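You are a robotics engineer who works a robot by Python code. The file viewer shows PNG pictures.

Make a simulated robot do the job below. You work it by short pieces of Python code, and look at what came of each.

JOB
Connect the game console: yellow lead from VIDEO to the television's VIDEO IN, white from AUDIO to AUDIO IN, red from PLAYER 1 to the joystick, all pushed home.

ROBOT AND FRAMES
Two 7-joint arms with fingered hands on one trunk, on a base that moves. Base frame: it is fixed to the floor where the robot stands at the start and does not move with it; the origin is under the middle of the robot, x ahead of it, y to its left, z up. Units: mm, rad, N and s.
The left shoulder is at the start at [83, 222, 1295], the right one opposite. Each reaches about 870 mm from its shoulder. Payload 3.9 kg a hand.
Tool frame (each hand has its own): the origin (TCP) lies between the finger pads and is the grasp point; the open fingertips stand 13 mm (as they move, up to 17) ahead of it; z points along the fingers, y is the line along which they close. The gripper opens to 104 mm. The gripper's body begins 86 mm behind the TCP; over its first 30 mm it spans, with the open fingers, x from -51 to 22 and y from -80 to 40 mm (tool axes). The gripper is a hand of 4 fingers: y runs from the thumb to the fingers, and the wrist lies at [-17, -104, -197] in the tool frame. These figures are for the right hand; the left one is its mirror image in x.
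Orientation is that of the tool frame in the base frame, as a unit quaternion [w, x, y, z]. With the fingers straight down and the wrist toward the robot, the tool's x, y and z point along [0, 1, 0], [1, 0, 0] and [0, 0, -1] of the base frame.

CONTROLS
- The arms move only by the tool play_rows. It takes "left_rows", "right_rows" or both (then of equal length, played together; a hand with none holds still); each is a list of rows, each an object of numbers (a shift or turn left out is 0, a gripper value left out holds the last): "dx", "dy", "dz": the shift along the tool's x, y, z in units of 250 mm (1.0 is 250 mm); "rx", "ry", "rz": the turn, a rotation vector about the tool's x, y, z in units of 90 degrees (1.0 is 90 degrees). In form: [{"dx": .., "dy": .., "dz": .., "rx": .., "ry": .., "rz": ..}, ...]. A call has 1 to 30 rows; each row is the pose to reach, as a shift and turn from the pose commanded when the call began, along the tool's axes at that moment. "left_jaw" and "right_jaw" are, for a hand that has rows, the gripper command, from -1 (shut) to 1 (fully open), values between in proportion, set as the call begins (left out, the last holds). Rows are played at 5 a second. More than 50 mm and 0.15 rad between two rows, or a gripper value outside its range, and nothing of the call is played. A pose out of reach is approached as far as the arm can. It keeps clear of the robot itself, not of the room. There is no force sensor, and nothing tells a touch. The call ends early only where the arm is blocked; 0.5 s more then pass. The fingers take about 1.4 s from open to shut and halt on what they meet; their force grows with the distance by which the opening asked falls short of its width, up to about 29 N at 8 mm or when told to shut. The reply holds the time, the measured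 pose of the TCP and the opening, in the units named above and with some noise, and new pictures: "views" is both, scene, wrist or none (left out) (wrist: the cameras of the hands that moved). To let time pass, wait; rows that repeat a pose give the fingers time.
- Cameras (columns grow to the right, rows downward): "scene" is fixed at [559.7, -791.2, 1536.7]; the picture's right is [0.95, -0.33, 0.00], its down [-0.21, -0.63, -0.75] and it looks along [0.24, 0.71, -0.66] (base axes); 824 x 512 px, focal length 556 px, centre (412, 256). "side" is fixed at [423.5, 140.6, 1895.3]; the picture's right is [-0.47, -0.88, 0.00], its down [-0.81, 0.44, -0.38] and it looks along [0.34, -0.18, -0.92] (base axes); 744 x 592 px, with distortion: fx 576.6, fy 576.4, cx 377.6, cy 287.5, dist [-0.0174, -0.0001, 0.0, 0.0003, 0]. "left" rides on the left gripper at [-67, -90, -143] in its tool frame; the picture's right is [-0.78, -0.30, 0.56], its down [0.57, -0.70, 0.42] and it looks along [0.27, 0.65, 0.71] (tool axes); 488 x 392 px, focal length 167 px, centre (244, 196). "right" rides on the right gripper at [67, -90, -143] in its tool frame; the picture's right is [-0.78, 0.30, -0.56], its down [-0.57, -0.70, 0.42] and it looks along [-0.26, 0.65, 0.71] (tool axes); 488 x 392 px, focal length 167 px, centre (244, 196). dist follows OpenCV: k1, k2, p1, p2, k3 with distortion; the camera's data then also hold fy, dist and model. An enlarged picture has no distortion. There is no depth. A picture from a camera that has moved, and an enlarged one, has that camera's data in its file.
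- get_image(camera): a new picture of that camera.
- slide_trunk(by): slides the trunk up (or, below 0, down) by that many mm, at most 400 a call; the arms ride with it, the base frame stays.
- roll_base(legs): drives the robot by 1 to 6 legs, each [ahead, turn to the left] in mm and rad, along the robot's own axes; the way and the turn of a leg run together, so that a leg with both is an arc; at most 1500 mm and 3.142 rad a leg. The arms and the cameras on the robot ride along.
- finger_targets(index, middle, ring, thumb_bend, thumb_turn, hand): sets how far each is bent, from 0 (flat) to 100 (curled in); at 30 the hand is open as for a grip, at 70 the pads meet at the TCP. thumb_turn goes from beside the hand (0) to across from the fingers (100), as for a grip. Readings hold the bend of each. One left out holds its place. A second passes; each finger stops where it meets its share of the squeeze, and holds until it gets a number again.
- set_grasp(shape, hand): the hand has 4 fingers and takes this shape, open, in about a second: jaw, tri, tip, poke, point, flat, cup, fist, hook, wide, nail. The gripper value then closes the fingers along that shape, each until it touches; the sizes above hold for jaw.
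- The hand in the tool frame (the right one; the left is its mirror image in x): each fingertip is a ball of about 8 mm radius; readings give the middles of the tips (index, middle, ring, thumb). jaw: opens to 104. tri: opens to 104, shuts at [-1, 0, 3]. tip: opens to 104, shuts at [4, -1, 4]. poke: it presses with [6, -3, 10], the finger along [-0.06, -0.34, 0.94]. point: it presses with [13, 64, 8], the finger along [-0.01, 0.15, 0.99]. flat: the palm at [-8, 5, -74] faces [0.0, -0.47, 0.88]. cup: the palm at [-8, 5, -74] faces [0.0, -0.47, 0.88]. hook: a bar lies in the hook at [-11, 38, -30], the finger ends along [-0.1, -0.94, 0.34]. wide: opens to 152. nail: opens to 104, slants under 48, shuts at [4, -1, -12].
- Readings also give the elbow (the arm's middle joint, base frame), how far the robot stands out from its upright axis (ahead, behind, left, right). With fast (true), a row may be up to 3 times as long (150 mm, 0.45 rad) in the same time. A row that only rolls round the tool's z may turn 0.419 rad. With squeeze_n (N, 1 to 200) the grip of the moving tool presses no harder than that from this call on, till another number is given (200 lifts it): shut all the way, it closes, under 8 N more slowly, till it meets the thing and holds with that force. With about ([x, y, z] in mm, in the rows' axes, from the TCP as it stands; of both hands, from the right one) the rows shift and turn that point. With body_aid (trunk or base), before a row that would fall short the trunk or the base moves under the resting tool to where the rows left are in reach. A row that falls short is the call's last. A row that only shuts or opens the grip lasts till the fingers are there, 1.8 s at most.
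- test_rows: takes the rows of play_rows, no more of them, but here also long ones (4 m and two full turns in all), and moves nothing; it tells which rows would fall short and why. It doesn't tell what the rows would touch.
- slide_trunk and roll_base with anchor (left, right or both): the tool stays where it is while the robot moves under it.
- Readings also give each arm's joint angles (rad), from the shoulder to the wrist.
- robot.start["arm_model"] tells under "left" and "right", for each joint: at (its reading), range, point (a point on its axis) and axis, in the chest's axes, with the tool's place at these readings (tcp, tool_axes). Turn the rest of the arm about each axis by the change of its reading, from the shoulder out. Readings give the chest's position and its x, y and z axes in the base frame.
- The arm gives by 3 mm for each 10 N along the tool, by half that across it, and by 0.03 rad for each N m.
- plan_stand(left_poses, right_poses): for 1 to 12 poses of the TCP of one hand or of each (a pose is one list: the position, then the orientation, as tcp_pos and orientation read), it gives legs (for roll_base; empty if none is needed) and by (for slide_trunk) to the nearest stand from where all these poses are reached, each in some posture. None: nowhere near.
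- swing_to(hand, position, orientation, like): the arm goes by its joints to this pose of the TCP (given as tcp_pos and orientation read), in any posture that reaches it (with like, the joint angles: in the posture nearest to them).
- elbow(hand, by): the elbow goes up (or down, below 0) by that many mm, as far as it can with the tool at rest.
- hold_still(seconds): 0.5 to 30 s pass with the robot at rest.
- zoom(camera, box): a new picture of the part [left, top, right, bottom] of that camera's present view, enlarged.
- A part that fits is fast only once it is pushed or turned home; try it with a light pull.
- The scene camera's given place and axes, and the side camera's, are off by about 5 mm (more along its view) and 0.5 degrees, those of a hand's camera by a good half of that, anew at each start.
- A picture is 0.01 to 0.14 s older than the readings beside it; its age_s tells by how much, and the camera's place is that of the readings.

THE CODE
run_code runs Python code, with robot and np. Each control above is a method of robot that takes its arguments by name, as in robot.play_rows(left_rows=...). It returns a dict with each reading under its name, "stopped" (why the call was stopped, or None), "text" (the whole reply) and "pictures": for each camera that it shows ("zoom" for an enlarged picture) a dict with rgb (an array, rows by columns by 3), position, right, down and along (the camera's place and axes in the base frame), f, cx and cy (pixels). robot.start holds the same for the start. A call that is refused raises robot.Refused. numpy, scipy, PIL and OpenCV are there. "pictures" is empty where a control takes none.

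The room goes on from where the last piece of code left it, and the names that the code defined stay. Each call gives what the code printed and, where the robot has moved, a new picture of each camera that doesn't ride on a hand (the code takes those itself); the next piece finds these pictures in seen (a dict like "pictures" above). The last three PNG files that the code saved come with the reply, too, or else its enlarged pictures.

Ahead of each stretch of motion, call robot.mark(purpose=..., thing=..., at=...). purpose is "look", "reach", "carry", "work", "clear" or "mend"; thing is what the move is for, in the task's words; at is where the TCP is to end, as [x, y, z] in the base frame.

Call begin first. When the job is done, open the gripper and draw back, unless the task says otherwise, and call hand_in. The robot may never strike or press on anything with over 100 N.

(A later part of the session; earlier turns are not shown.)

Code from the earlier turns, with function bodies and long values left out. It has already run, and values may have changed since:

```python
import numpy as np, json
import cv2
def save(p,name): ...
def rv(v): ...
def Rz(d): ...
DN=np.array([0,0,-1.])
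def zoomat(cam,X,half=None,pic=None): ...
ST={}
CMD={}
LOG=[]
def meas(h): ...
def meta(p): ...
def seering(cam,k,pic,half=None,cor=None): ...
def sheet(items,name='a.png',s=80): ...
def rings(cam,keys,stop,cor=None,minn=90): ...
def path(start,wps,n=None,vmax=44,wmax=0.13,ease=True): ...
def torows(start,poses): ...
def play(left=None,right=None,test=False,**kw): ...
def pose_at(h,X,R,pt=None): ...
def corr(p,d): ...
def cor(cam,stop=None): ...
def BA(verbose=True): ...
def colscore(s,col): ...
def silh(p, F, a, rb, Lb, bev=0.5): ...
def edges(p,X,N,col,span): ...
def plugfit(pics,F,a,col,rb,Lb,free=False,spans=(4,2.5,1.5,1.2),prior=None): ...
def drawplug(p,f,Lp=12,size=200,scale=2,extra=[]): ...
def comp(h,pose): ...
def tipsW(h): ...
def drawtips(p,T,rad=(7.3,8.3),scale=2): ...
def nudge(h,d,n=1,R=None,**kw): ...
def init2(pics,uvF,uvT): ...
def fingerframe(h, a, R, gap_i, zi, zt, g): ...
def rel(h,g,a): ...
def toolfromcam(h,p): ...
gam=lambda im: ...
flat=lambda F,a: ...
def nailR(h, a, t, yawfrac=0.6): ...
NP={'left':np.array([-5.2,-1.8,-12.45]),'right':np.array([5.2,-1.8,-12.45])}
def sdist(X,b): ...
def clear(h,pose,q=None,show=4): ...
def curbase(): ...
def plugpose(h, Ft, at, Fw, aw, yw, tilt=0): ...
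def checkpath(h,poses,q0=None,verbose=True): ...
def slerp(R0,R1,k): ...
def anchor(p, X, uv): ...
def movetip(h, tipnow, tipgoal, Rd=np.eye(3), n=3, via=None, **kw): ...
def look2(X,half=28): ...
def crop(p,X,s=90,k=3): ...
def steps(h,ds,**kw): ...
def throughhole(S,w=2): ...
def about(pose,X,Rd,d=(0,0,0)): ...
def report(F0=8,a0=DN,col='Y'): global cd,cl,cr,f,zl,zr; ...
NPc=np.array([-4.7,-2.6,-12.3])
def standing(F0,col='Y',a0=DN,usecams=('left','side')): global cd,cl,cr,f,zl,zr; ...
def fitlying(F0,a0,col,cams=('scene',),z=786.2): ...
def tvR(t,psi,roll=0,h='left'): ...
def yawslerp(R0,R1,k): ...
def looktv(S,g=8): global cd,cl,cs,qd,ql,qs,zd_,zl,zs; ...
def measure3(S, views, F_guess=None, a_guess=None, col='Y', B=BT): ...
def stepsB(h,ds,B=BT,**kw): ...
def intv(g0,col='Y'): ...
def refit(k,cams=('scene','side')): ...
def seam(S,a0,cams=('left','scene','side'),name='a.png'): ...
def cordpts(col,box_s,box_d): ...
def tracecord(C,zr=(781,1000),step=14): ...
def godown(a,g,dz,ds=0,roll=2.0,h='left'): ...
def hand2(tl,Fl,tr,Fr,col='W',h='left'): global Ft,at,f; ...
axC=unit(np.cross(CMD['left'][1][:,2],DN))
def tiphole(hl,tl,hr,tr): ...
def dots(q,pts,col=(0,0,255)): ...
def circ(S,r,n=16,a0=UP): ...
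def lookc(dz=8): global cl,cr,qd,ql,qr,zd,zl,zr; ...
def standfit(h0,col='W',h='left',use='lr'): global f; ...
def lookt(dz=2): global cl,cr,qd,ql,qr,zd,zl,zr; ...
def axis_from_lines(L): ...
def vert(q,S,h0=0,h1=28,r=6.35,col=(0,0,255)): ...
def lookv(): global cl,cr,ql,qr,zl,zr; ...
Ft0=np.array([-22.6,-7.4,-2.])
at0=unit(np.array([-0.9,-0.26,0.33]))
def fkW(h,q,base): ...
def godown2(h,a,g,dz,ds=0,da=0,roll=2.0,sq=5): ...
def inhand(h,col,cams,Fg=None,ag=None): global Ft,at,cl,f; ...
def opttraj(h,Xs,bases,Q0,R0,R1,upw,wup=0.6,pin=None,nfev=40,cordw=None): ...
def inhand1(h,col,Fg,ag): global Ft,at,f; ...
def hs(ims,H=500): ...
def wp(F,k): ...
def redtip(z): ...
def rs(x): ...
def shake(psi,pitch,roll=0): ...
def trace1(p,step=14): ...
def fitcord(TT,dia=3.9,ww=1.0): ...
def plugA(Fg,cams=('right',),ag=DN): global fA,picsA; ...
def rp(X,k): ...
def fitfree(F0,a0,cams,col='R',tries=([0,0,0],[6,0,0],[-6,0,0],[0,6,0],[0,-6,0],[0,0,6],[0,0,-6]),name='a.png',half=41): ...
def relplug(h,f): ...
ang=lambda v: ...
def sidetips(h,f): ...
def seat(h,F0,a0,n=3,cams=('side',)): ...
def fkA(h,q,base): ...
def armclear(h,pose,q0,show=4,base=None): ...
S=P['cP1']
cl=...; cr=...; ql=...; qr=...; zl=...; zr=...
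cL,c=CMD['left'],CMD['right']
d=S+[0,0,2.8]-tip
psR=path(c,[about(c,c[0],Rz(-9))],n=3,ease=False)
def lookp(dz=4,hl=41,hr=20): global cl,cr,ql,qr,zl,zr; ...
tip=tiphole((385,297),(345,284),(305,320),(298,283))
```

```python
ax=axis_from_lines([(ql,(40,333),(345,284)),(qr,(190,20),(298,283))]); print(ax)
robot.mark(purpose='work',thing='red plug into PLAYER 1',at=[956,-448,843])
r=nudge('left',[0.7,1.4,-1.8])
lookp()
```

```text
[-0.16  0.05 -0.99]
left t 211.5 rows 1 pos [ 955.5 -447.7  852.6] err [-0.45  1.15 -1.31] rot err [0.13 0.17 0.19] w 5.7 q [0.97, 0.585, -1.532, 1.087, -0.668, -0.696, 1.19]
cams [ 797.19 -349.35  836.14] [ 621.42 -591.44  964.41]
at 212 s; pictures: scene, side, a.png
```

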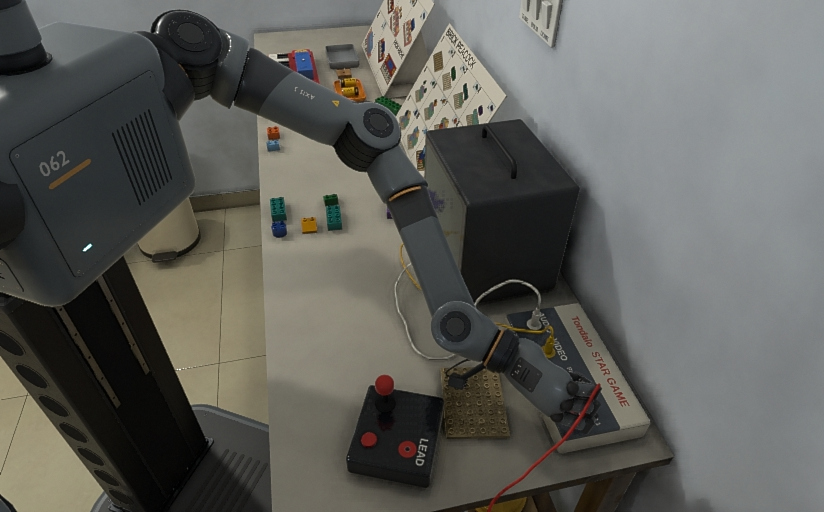

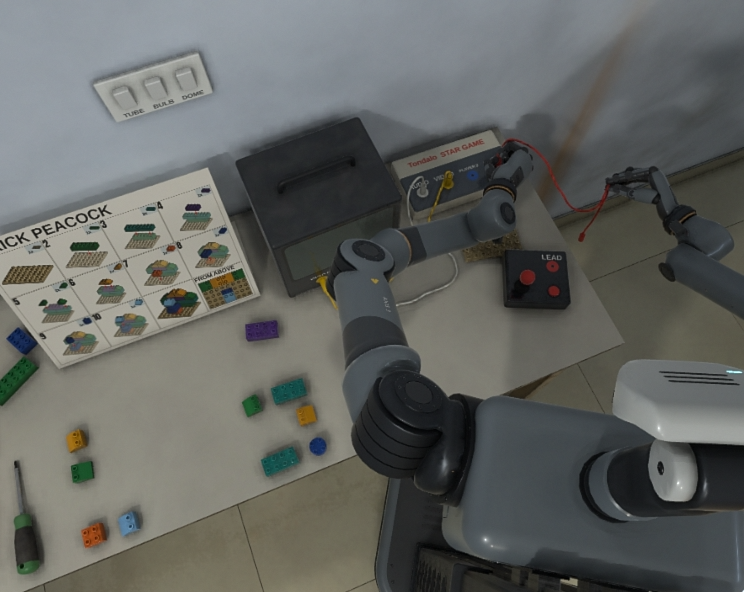

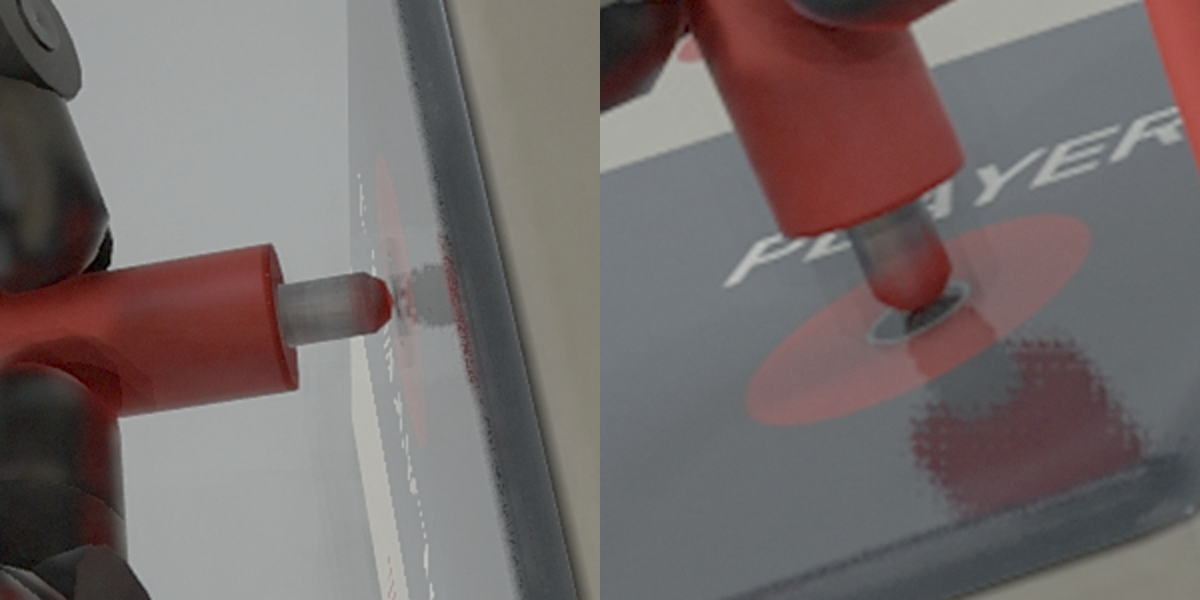

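```python
tip=tiphole((402,299),(392,301),(318,314),(319,304))
r=steps('left',[[0,0.2,-2.0],[-0.8,0.4,-3.6],[-2.6,0.8,-4.2]])
lookv()
```

```text
tip-S [ 0.4  -0.22  0.71] [0.12, 0.12] cam shifts [-0.37 -0.66  0.45] [-0.93  0.12 -2.01]
left t 212.5 rows 3 pos [ 954.3 -446.6  850. ] err [0.95 1.45 0.29] rot err [0.13 0.17 0.19] w 5.7 q [0.963, 0.583, -1.532, 1.084, -0.679, -0.698, 1.197]
at 213 s; pictures: scene, side, a.png
```

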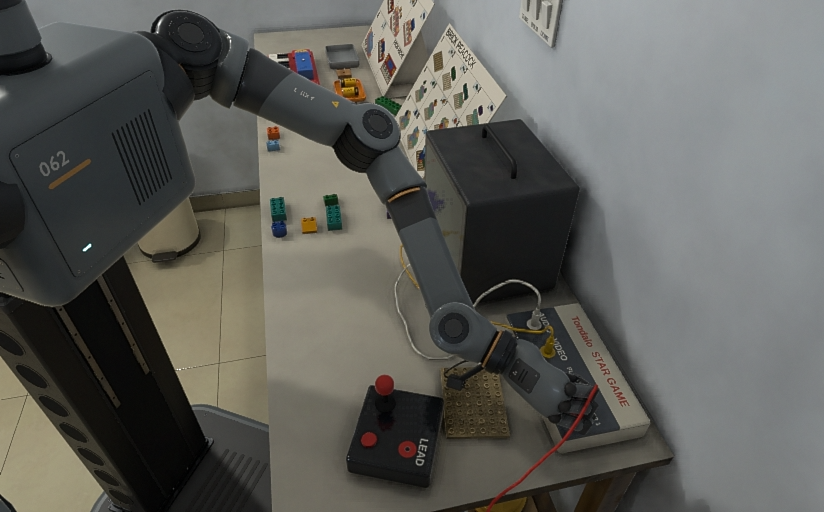

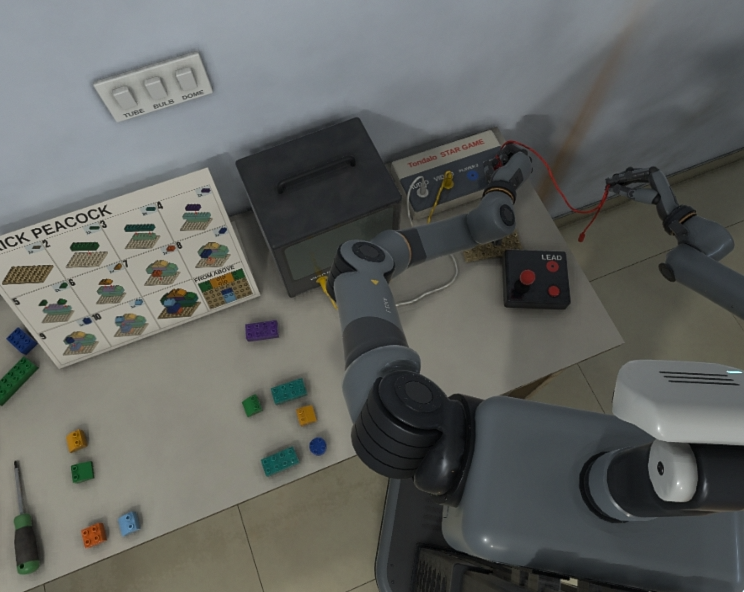

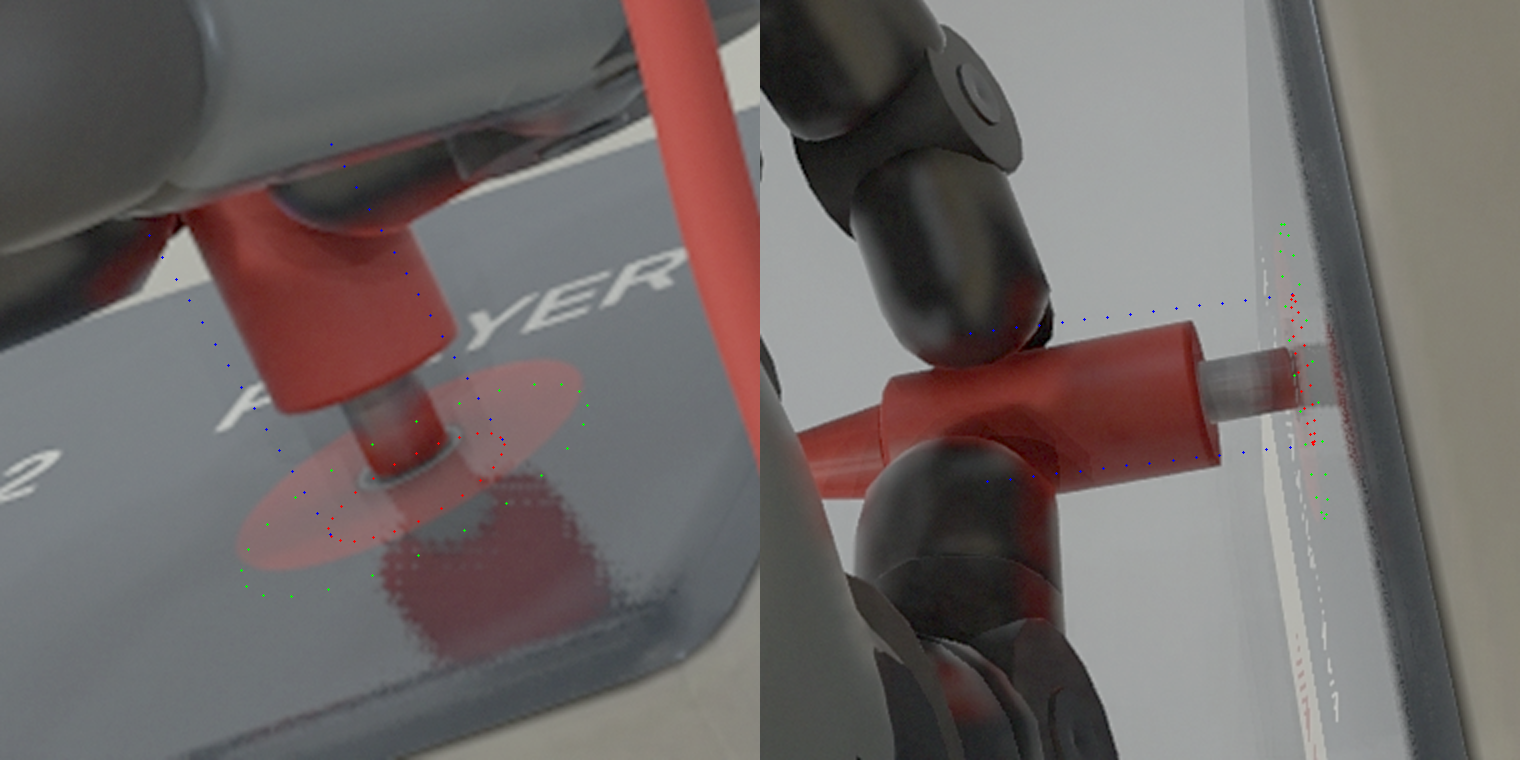

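```python
ax=axis_from_lines([(ql,(890-760,437),(1295-760,378)),(qr,(298,221),(410,462))]); print(ax)
f=fitfree(S+[0,0,7],DN,('left','right'),tries=([0,0,0],[0,0,1.5],[0,0,-1.5])); print(f['F']-S); relplug('left',f)
pm,Rm=meas('left'); print(Rm)
print(armclear('left',(CMD['left'][0]+[0,0,-8],CMD['left'][1]),np.array(ST['left_joint angles']),show=6)[2])
```

```text
[-0.11  0.04 -0.99]
F [ 946.41 -442.57  830.61] a [-0.16  0.02 -0.99] 50 [37, 26]
[ 2.26 -0.18  9.47]
tips behind face [18.22 20.52] tips side [ 12.71 -11.78] axis beyond tips [7.88 7.88] | tool [-19.56  -8.38   1.16] [-0.92 -0.25  0.3 ]
[[ 0.47 -0.04  0.88]
 [ 0.2  -0.97 -0.15]
 [ 0.86  0.25 -0.45]]
[(5, 'thIP', 'console'), (8, 'cam', 'joy'), (14, 'cam', 'plate'), (16, 'thMP', 'console'), (18, 'iDIP', 'console'), (28, 'cam', 'table')]
at 213 s; pictures: a.png
```

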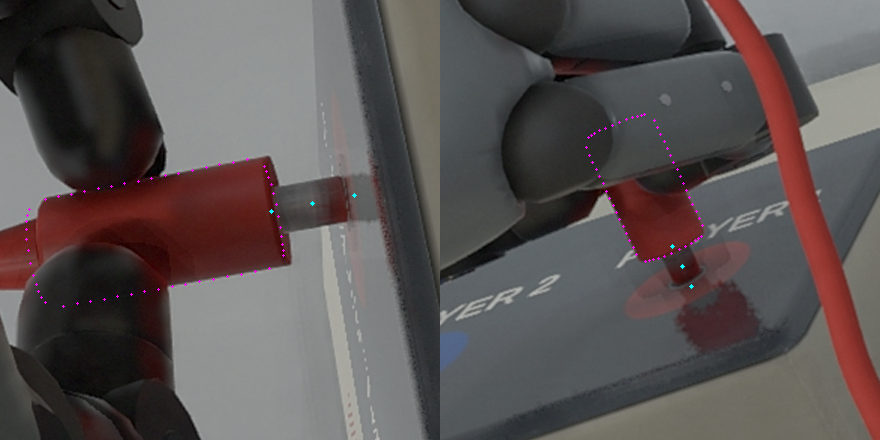

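```python
r=steps('left',[[-1.5,0.2,-1.0],[-3.0,0.4,-2.2]])
r=steps('left',[[0,0.2,-0.8],[0,0.5,-1.6],[0,0.8,-2.4]],left_jaw=-1,squeeze_n=20)
lookv()
```

```text
left t 213.5 rows 2 pos [ 951.6 -445.6  846.5] err [ 1.25  2.05 -1.01] rot err [0.13 0.27 0.17] w 5.6 q [0.958, 0.581, -1.532, 1.089, -0.681, -0.705, 1.194]
left t 214.6 rows 3 pos [ 948.8 -445.3  846.6] err [-1.55  1.55  1.49] rot err [0.03 0.27 0.12] w 3.3 q [0.956, 0.579, -1.532, 1.087, -0.686, -0.705, 1.199]
at 215 s; pictures: scene, side, a.png
```

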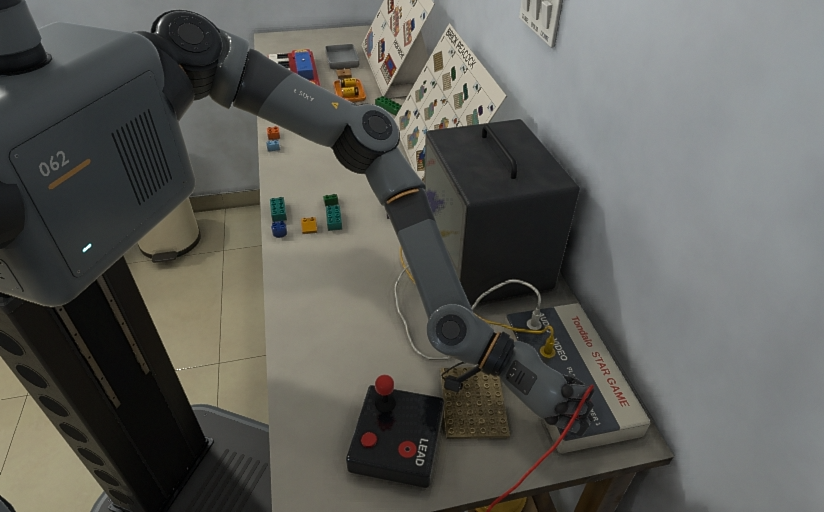

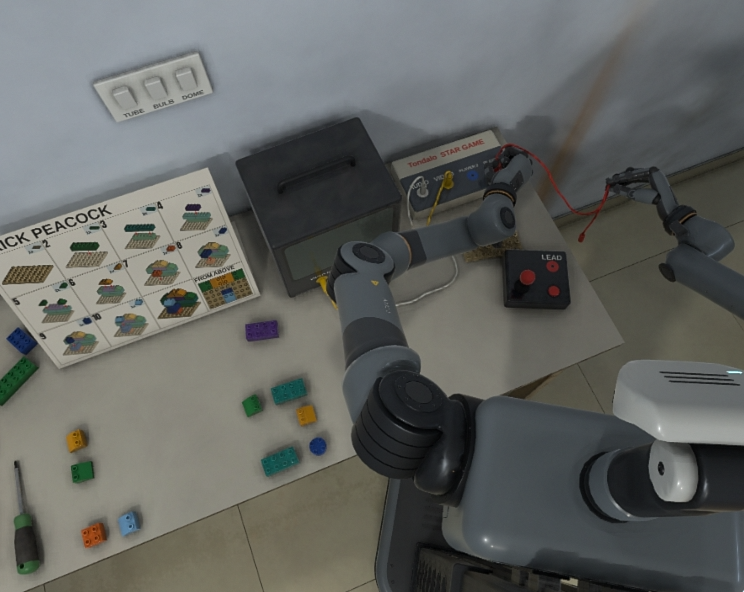

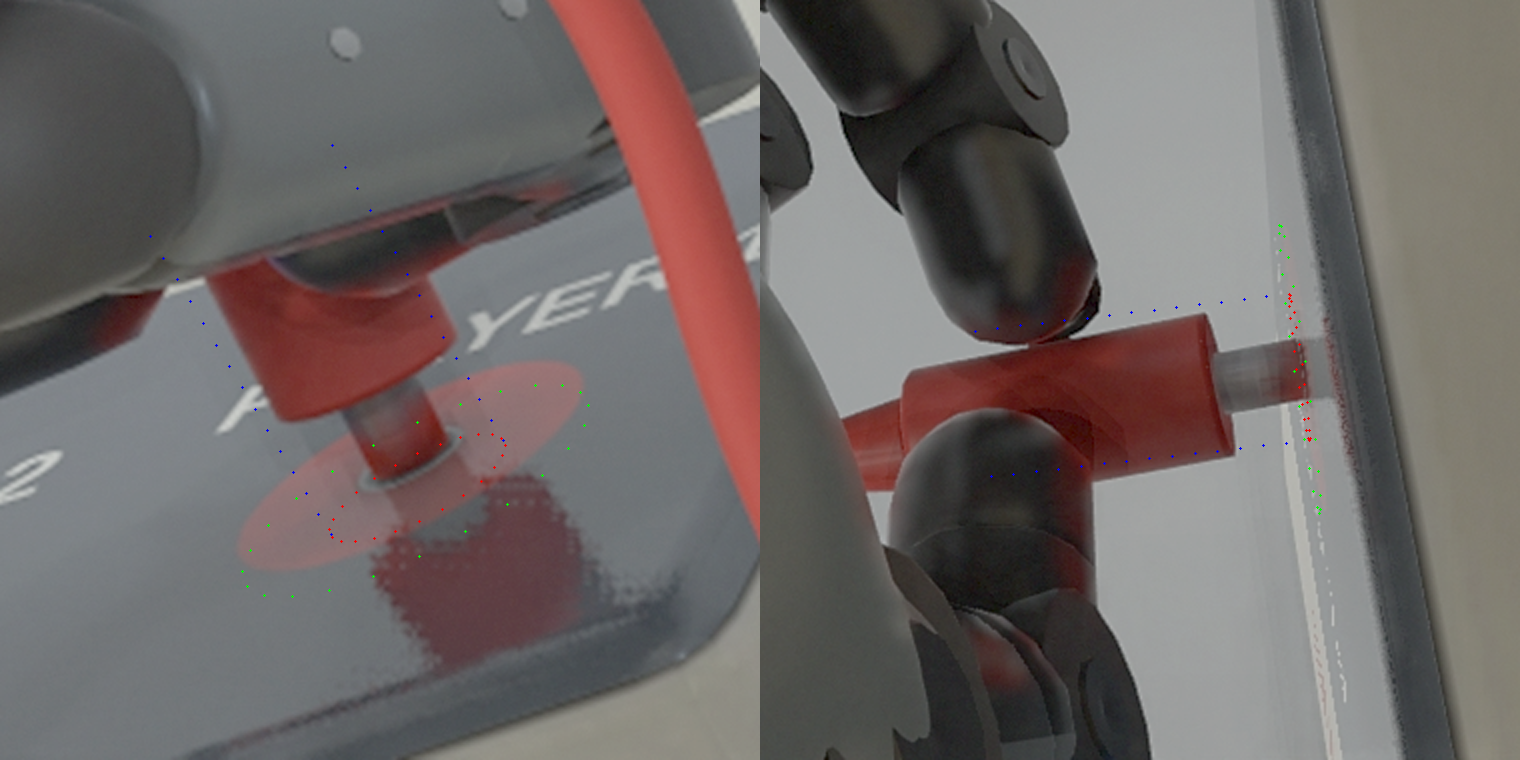

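```python
f=fitfree(S+[0,0,7],DN,('left','right'),tries=([0,0,0],[0,0,1.5],[0,0,-1.5])); print(f['F']-S); relplug('left',f)
print(tipsW('left'))
ws=[(l['time'],l.get('left_width')) for l in LOG if l.get('left_width') is not None and l.get('left_width')<12]
print(ws)
z=zoomat('left',S+[0,0,18],half=30); save(z['rgb'],'b.png')
```

```text
F [ 945.57 -442.33  829.91] a [-0.24  0.06 -0.97] 41 [34, 23]
[1.41 0.06 8.77]
tips behind face [14.1  16.49] tips side [ 11.07 -12.68] axis beyond tips [13.93 13.93] | tool [-15.25  -6.89   4.22] [-0.93 -0.29  0.21]
[[ 934.65 -453.35  846.5 ]
 [ 903.71 -432.06  881.3 ]
 [ 907.03 -425.61  900.1 ]
 [ 937.1  -429.84  849.89]]
[(10.2, 5.4), (12.6, 0.1), (18.8, 9.0), (20.4, 5.5), (30.5, 11.7), (32.1, 7.7), (36.0, 6.4), (39.5, 6.1), (40.5, 7.0), (41.8, 5.8), (43.3, 5.4), (44.6, 4.4), (48.5, 5.6), (51.6, 3.6), (52.7, 3.1), (53.4, 2.8), (54.8, 0.5), (65.8, 9.8), (71.7, 6.5), (73.4, 7.4), (74.5, 6.3), (75.4, 6.2), (76.6, 5.4), (78.2, 4.9), (79.4, 4.4), (80.6, 3.1), (94.6, 6.6), (95.6, 6.2), (96.0, 6.2), (96.9, 6.3), (97.6, 6.4), (98.8, 4.2), (99.8, 3.6), (100.4, 4.0), (101.6, 3.2), (108.8, 9.1), (110.0, 6.9), (115.3, 6.4), (116.3, 6.4), (117.1, 6.2), (118.0, 4.5), (118.9, 4.4), (119.4, 4.3), (120.3, 4.4), (121.4, 2.5), (122.3, 2.2), (123.0, 2.3), (123.6, 2.3), (124.5, 2.4), (125.5, 1.5), (138.1, 11.0), (139.4, 7.5), (143.2, 6.1), (153.8, 5.4), (156.4, 5.4), (159.3, 5.4), (164.8, 0.0), (203.4, 5.3), (206.6, 5.6), (209.6, 5.7), (211.1, 5.7), (211.5, 5.7), (212.5, 5.7), (213.5, 5.6), (214.6, 3.3)]
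at 215 s; pictures: a.png, b.png
```

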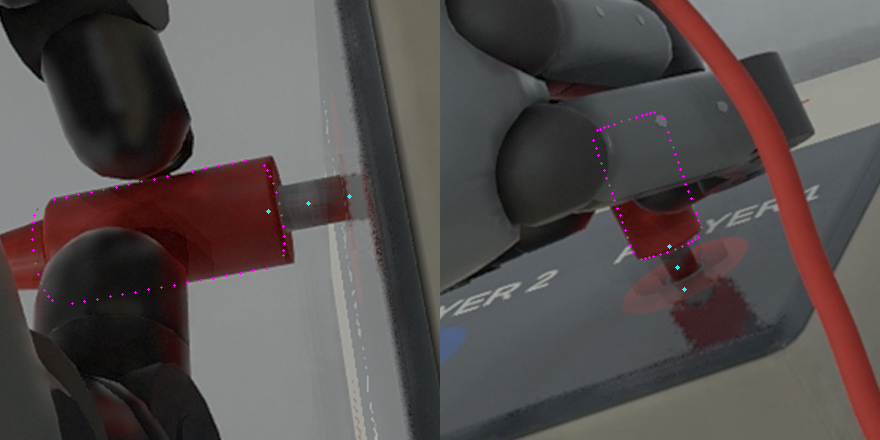

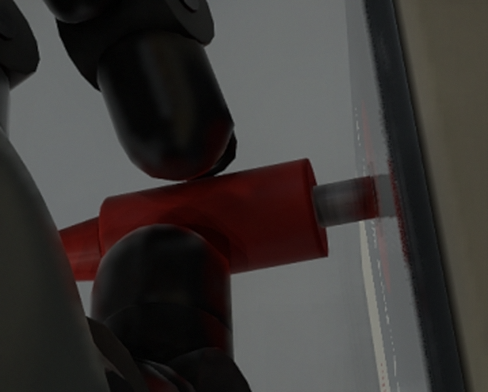

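```python
r=steps('left',[[0.5,0.5,-1.8],[1.0,1.1,-3.6],[1.4,1.7,-5.3],[1.8,2.4,-7]])
lookv(); print(cl['position'])
```

```text
left t 215.7 rows 4 pos [ 950.  -445.4  842.8] err [-2.15 -0.95  4.69] rot err [-0.13  0.02  0.19] w 1.8 q [0.949, 0.572, -1.531, 1.066, -0.709, -0.702, 1.222]
[ 792.19 -346.85  825.93]
at 216 s; pictures: scene, side, a.png
```

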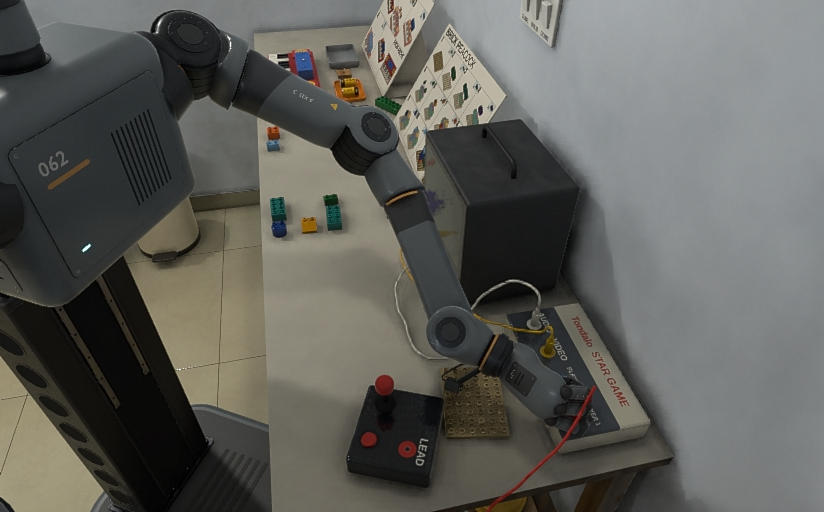

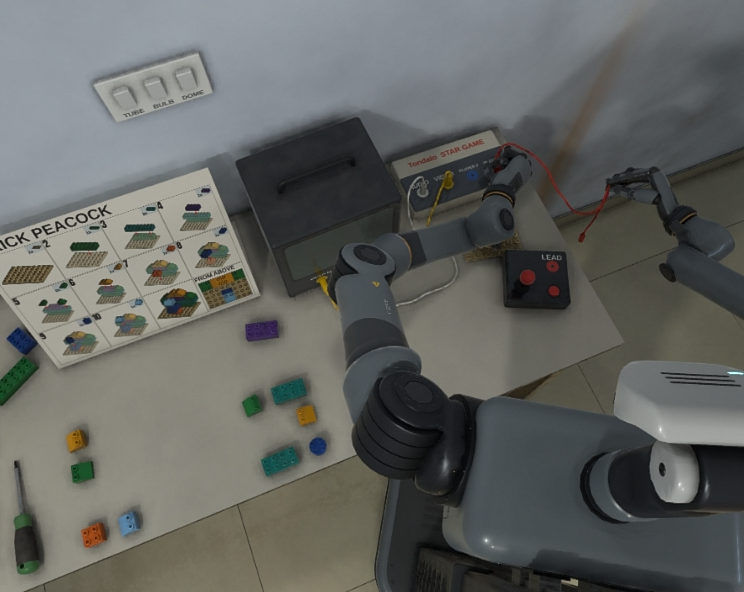

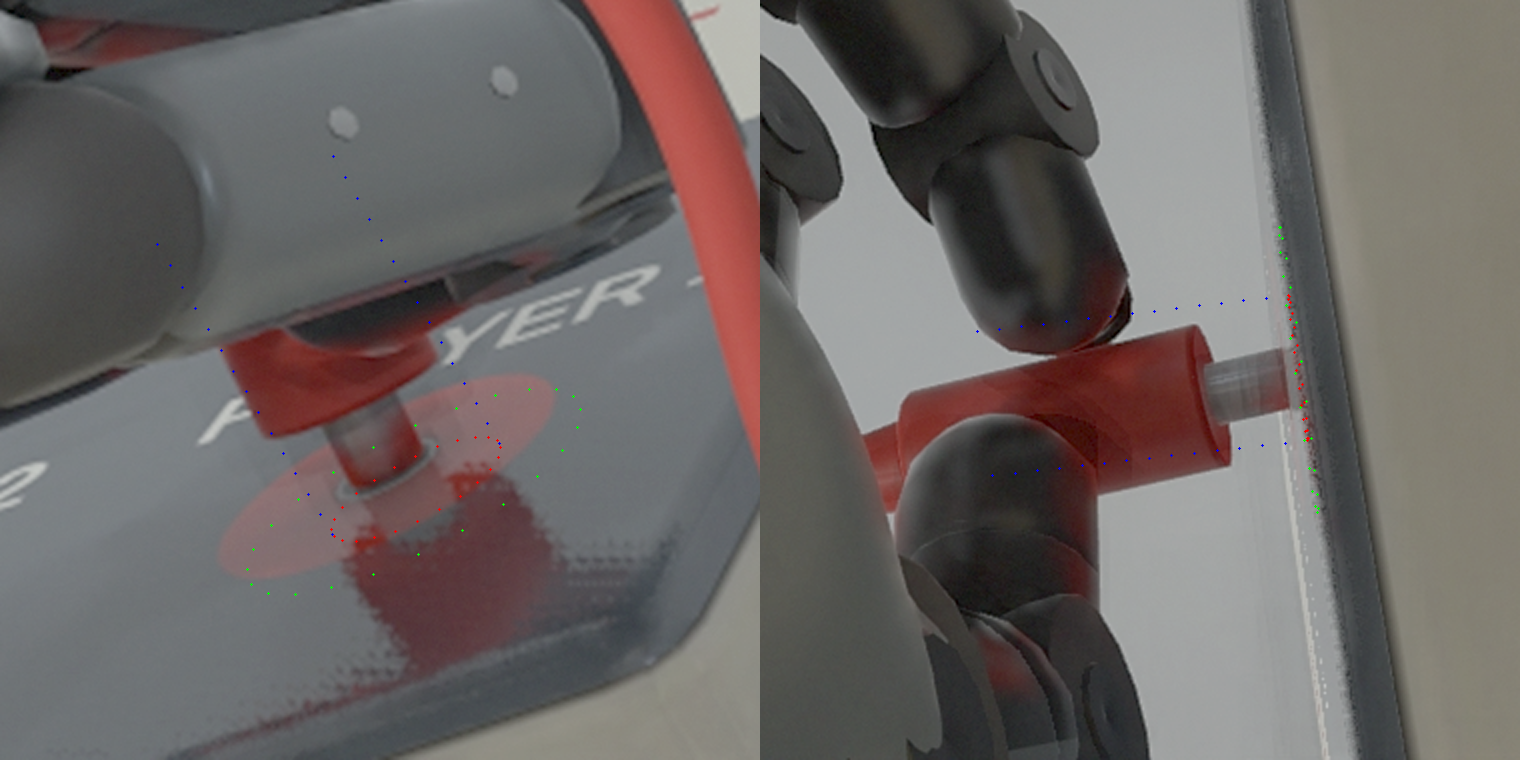

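```python
X=S+[0,0,28]
zs=[zoomat('scene',X,half=40),zoomat('side',X,half=35)]
ims=[crop(cor(c_)(z),X,s=110,k=3)['rgb'] for c_,z in zip(('scene','side'),zs)]
save(np.hstack([gam(i) if False else i for i in ims]),'a.png')
z=zoomat('left',S+[-3,0,22],half=20); im=cv2.resize(z['rgb'],None,fx=2,fy=2,interpolation=cv2.INTER_CUBIC); save(np.clip(255*(im/255.)**0.55,0,255).astype(np.uint8),'b.png')
z=zoomat('right',S+[0,0,22],half=28); im=cv2.resize(z['rgb'],None,fx=2,fy=2,interpolation=cv2.INTER_CUBIC); save(np.clip(255*(im/255.)**0.65,0,255).astype(np.uint8),'c.png')
print(tipsW('left')); print({k:v for k,v in ST.items() if k.startswith('left')}); print(axC,at0,Ft0,NPc,NP)
```

```text
[[ 935.86 -453.46  842.66]
 [ 904.74 -432.12  877.27]
 [ 907.98 -425.62  896.06]
 [ 940.11 -431.39  847.89]]
{'left_tcp_pos': [950.0, -445.4, 842.8], 'left_orientation': [0.118, 0.849, 0.049, 0.513], 'left_width': 1.8, 'left_shape': 'nail', 'left_bend': [75.0, 100.0, 100.0, 50.0, 100.0], 'left_fingertips': [[-8.4, 8.3, -11.2], [11.1, -2.5, -57.3], [30.1, -4.2, -63.8], [2.6, -11.9, -13.1]], 'left_joint angles': [0.949, 0.572, -1.531, 1.066, -0.709, -0.702, 1.222], 'left_elbow': [748.7, -4.2, 1073.3], "left joints allow a turn about the tool's z of": [1.222, -1.222]}
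[-0.02  1.    0.  ] [-0.91 -0.26  0.33] [-22.6  -7.4  -2. ] [ -4.7  -2.6 -12.3] {'left': array([ -5.2 ,  -1.8 , -12.45]), 'right': array([  5.2 ,  -1.8 , -12.45])}
at 216 s; pictures: a.png, b.png, c.png
```

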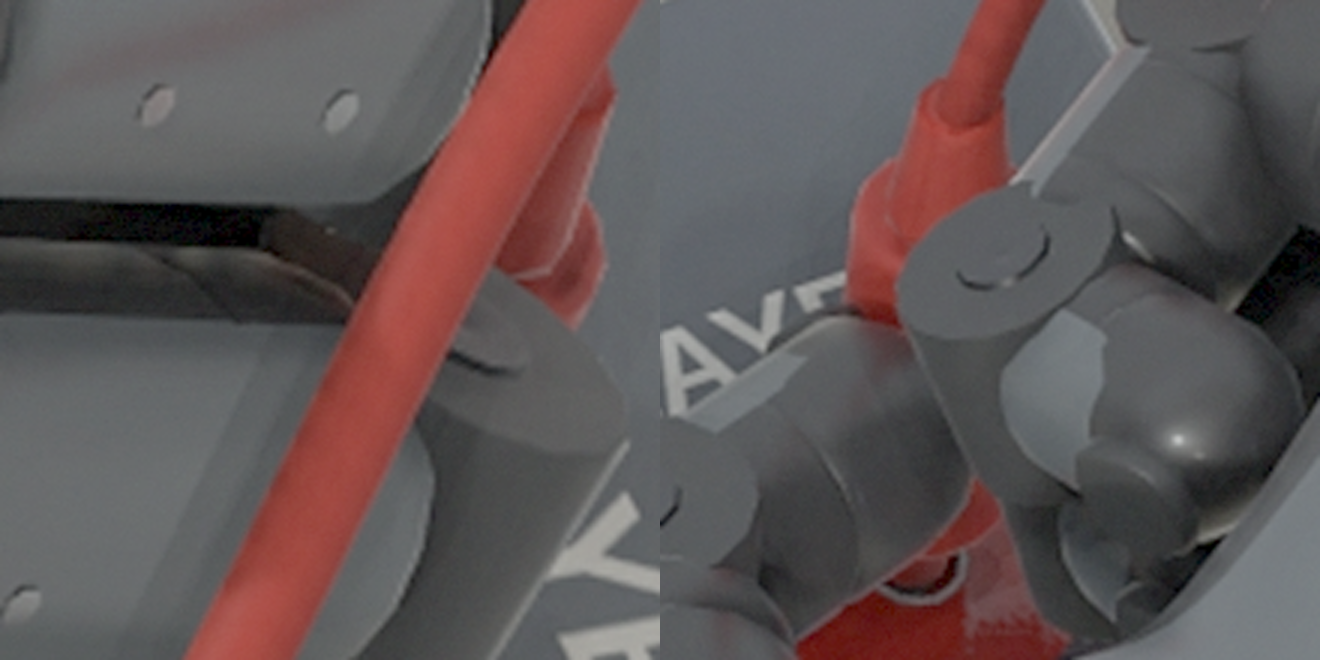

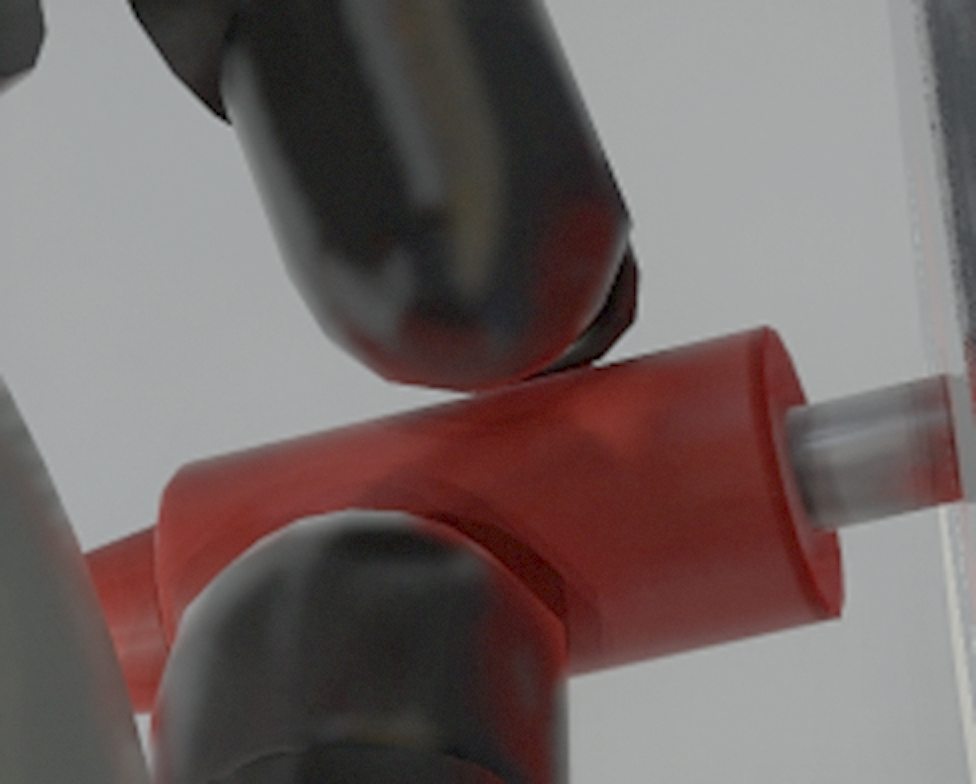

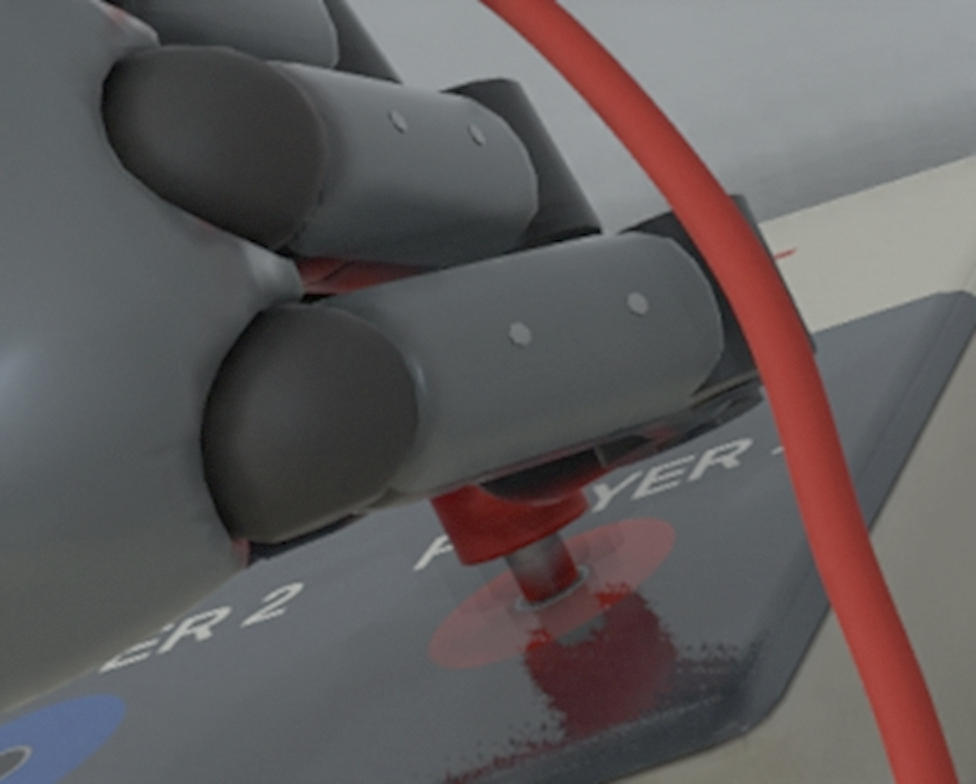

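```python
robot.mark(purpose='mend',thing='red plug: deeper grip at PLAYER 1',at=[951,-446,845])
r=steps('left',[[-0.8,-0.6,2.3],[-1.6,-1.2,4.4]],left_jaw=-1,squeeze_n=4)
r=steps('left',[[0,0.5,0]],left_jaw=-0.84)
lookv(); print(tipsW('left')[[0,3]])
```

```text
left t 216.7 rows 2 pos [ 949.5 -443.7  843.7] err [-1.05  1.95  1.19] rot err [-0.03  0.28  0.21] w 2.4 q [0.949, 0.579, -1.529, 1.084, -0.695, -0.705, 1.203]
left t 217.8 rows 1 pos [ 951.4 -443.7  841.7] err [ 0.85  1.45 -0.81] rot err [0.08 0.19 0.29] w 9.2 q [0.949, 0.578, -1.529, 1.079, -0.696, -0.703, 1.206]
[[ 936.54 -454.84  842.46]
 [ 940.08 -429.29  843.94]]
at 218 s; pictures: scene, side, a.png
```

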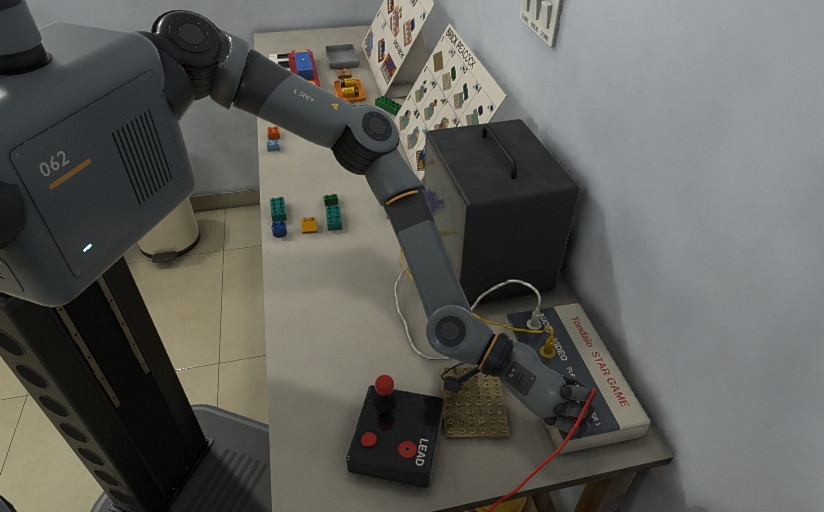

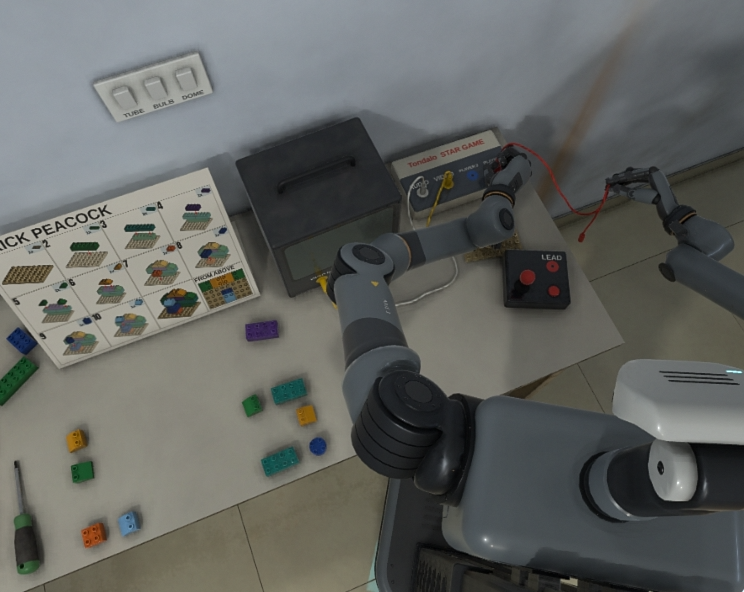

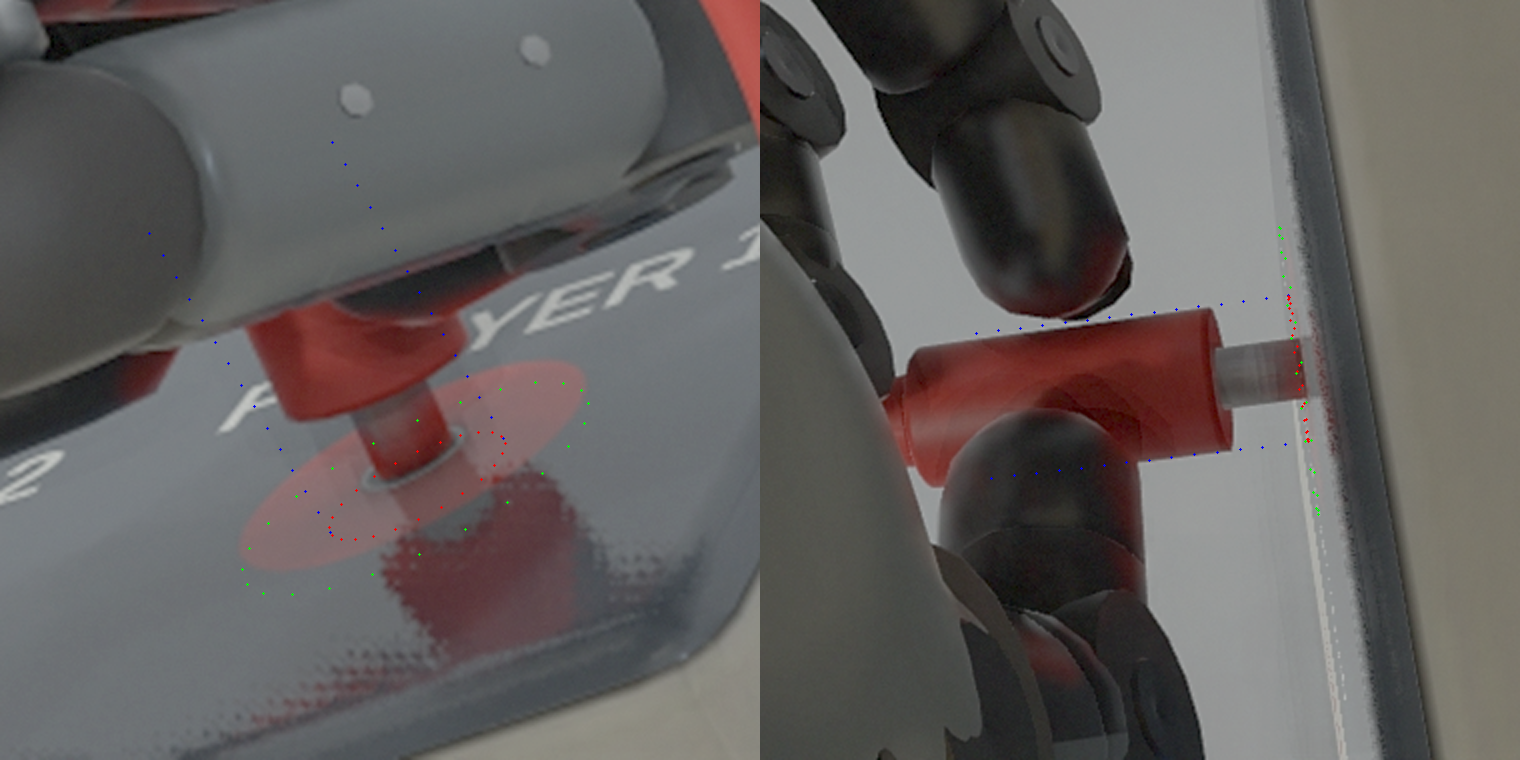

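```python
r=steps('left',[[-1.8,0.2,0.5],[-3.6,0.4,1.0]])
lookv(); print(tipsW('left')[[0,3]],cl['position'])
```

```text
left t 218.7 rows 2 pos [ 947.2 -442.5  844.2] err [0.25 2.25 0.69] rot err [0.13 0.17 0.19] w 9.2 q [0.946, 0.581, -1.527, 1.098, -0.689, -0.714, 1.192]
[[ 932.55 -454.85  845.8 ]
 [ 935.9  -428.07  846.45]] [ 788.79 -346.64  827.04]
at 219 s; pictures: scene, side, a.png
```

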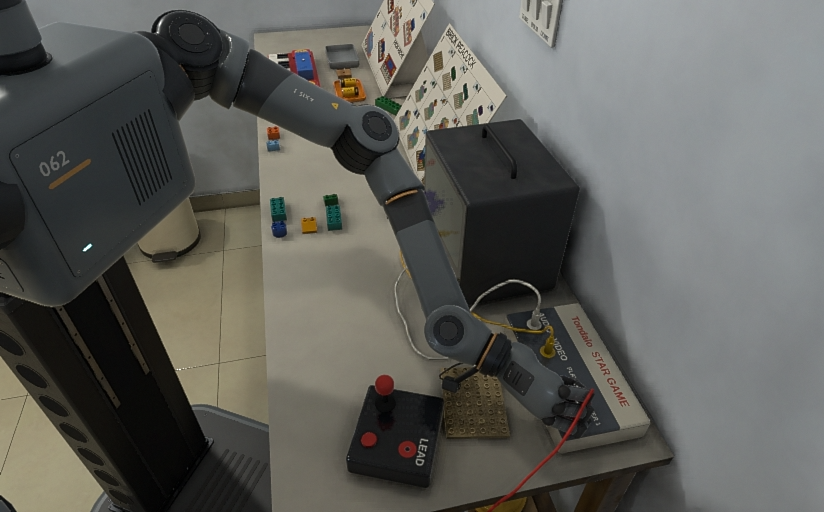

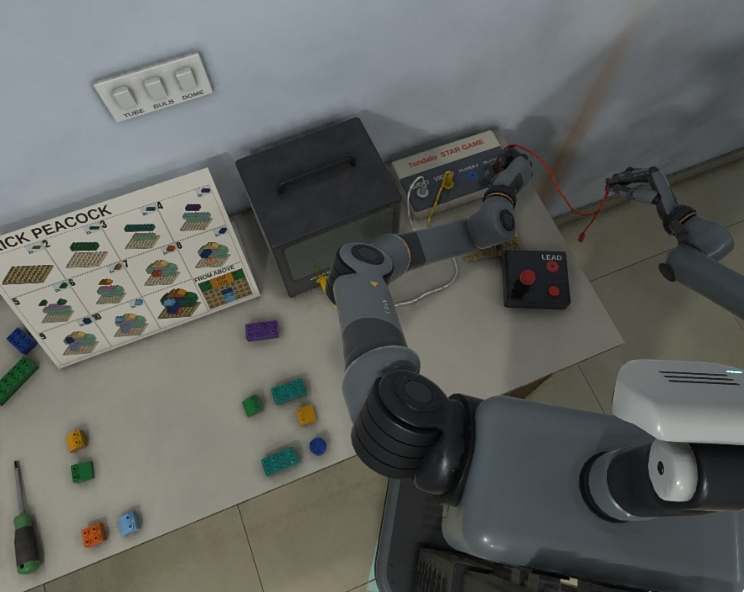

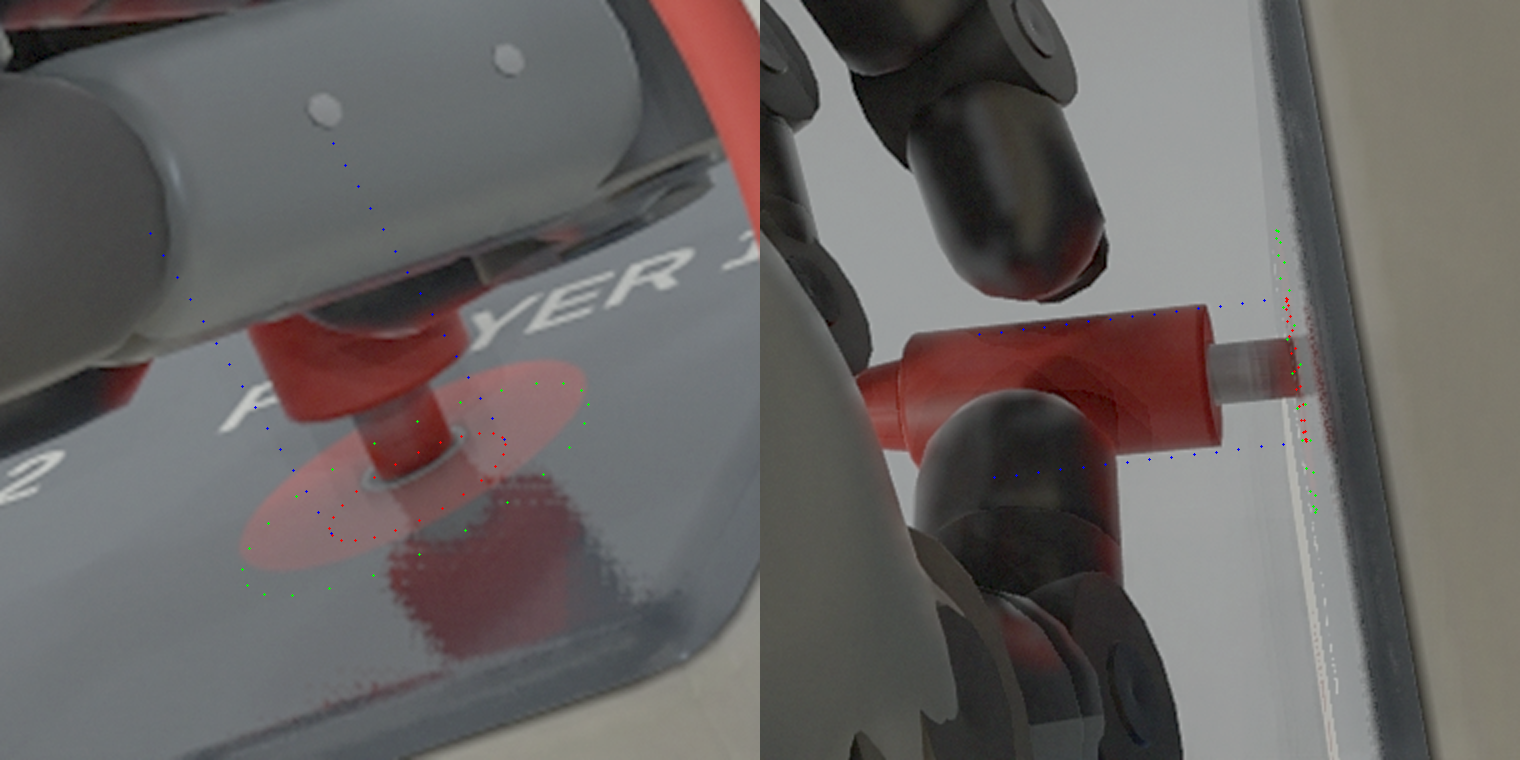

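```python
pm,Rm=meas('left'); mid_t=Rm.T@(tipsW('left')[[0,3]].mean(0)-pm); print('mid in tool',mid_t)
Rr=rv(np.array([0,1.,0])*np.radians(3.0))   # wrist up
print('check wrist dz',(Rr@CMD['left'][1]@np.array([0,0,-200.]))[2]-(CMD['left'][1]@np.array([0,0,-200.]))[2])
Xp=S+np.array([0.8,-0.8,28.0])
tgt=pose_at('left',Xp,Rr@CMD['left'][1],mid_t); print(tgt[0],CMD['left'][0])
print(armclear('left',tgt,np.array(ST['left_joint angles']),show=5)[2])
ps=path(CMD['left'],[tgt],n=3,ease=True)
r=play(left=ps,left_jaw=-0.56)
lookv(); T=tipsW('left')[[0,3]]; print(T,T.mean(0)-S,cl['position'])
```

```text
mid in tool [ -4.25  -0.05 -12.45]
check wrist dz 9.110363372937243
[ 957.81 -444.28  846.58] [ 946.95 -444.75  843.51]
[(11, 'thIP', 'console'), (17, 'cam', 'joy'), (22, 'thMP', 'console'), (23, 'iDIP', 'console'), (25, 'slab', 'tv')]
left t 219.8 rows 3 pos [ 956.8 -442.9  847.3] err [-1.01  1.38  0.72] rot err [ 0.15 -0.01  0.34] w 22.9 q [0.958, 0.6, -1.511, 1.098, -0.642, -0.66, 1.187]
[[ 941.63 -461.59  850.34]
 [ 945.45 -421.69  849.27]] [-0.61  0.75 28.66] [ 798.64 -346.85  837.33]
at 220 s; pictures: scene, side, a.png
```

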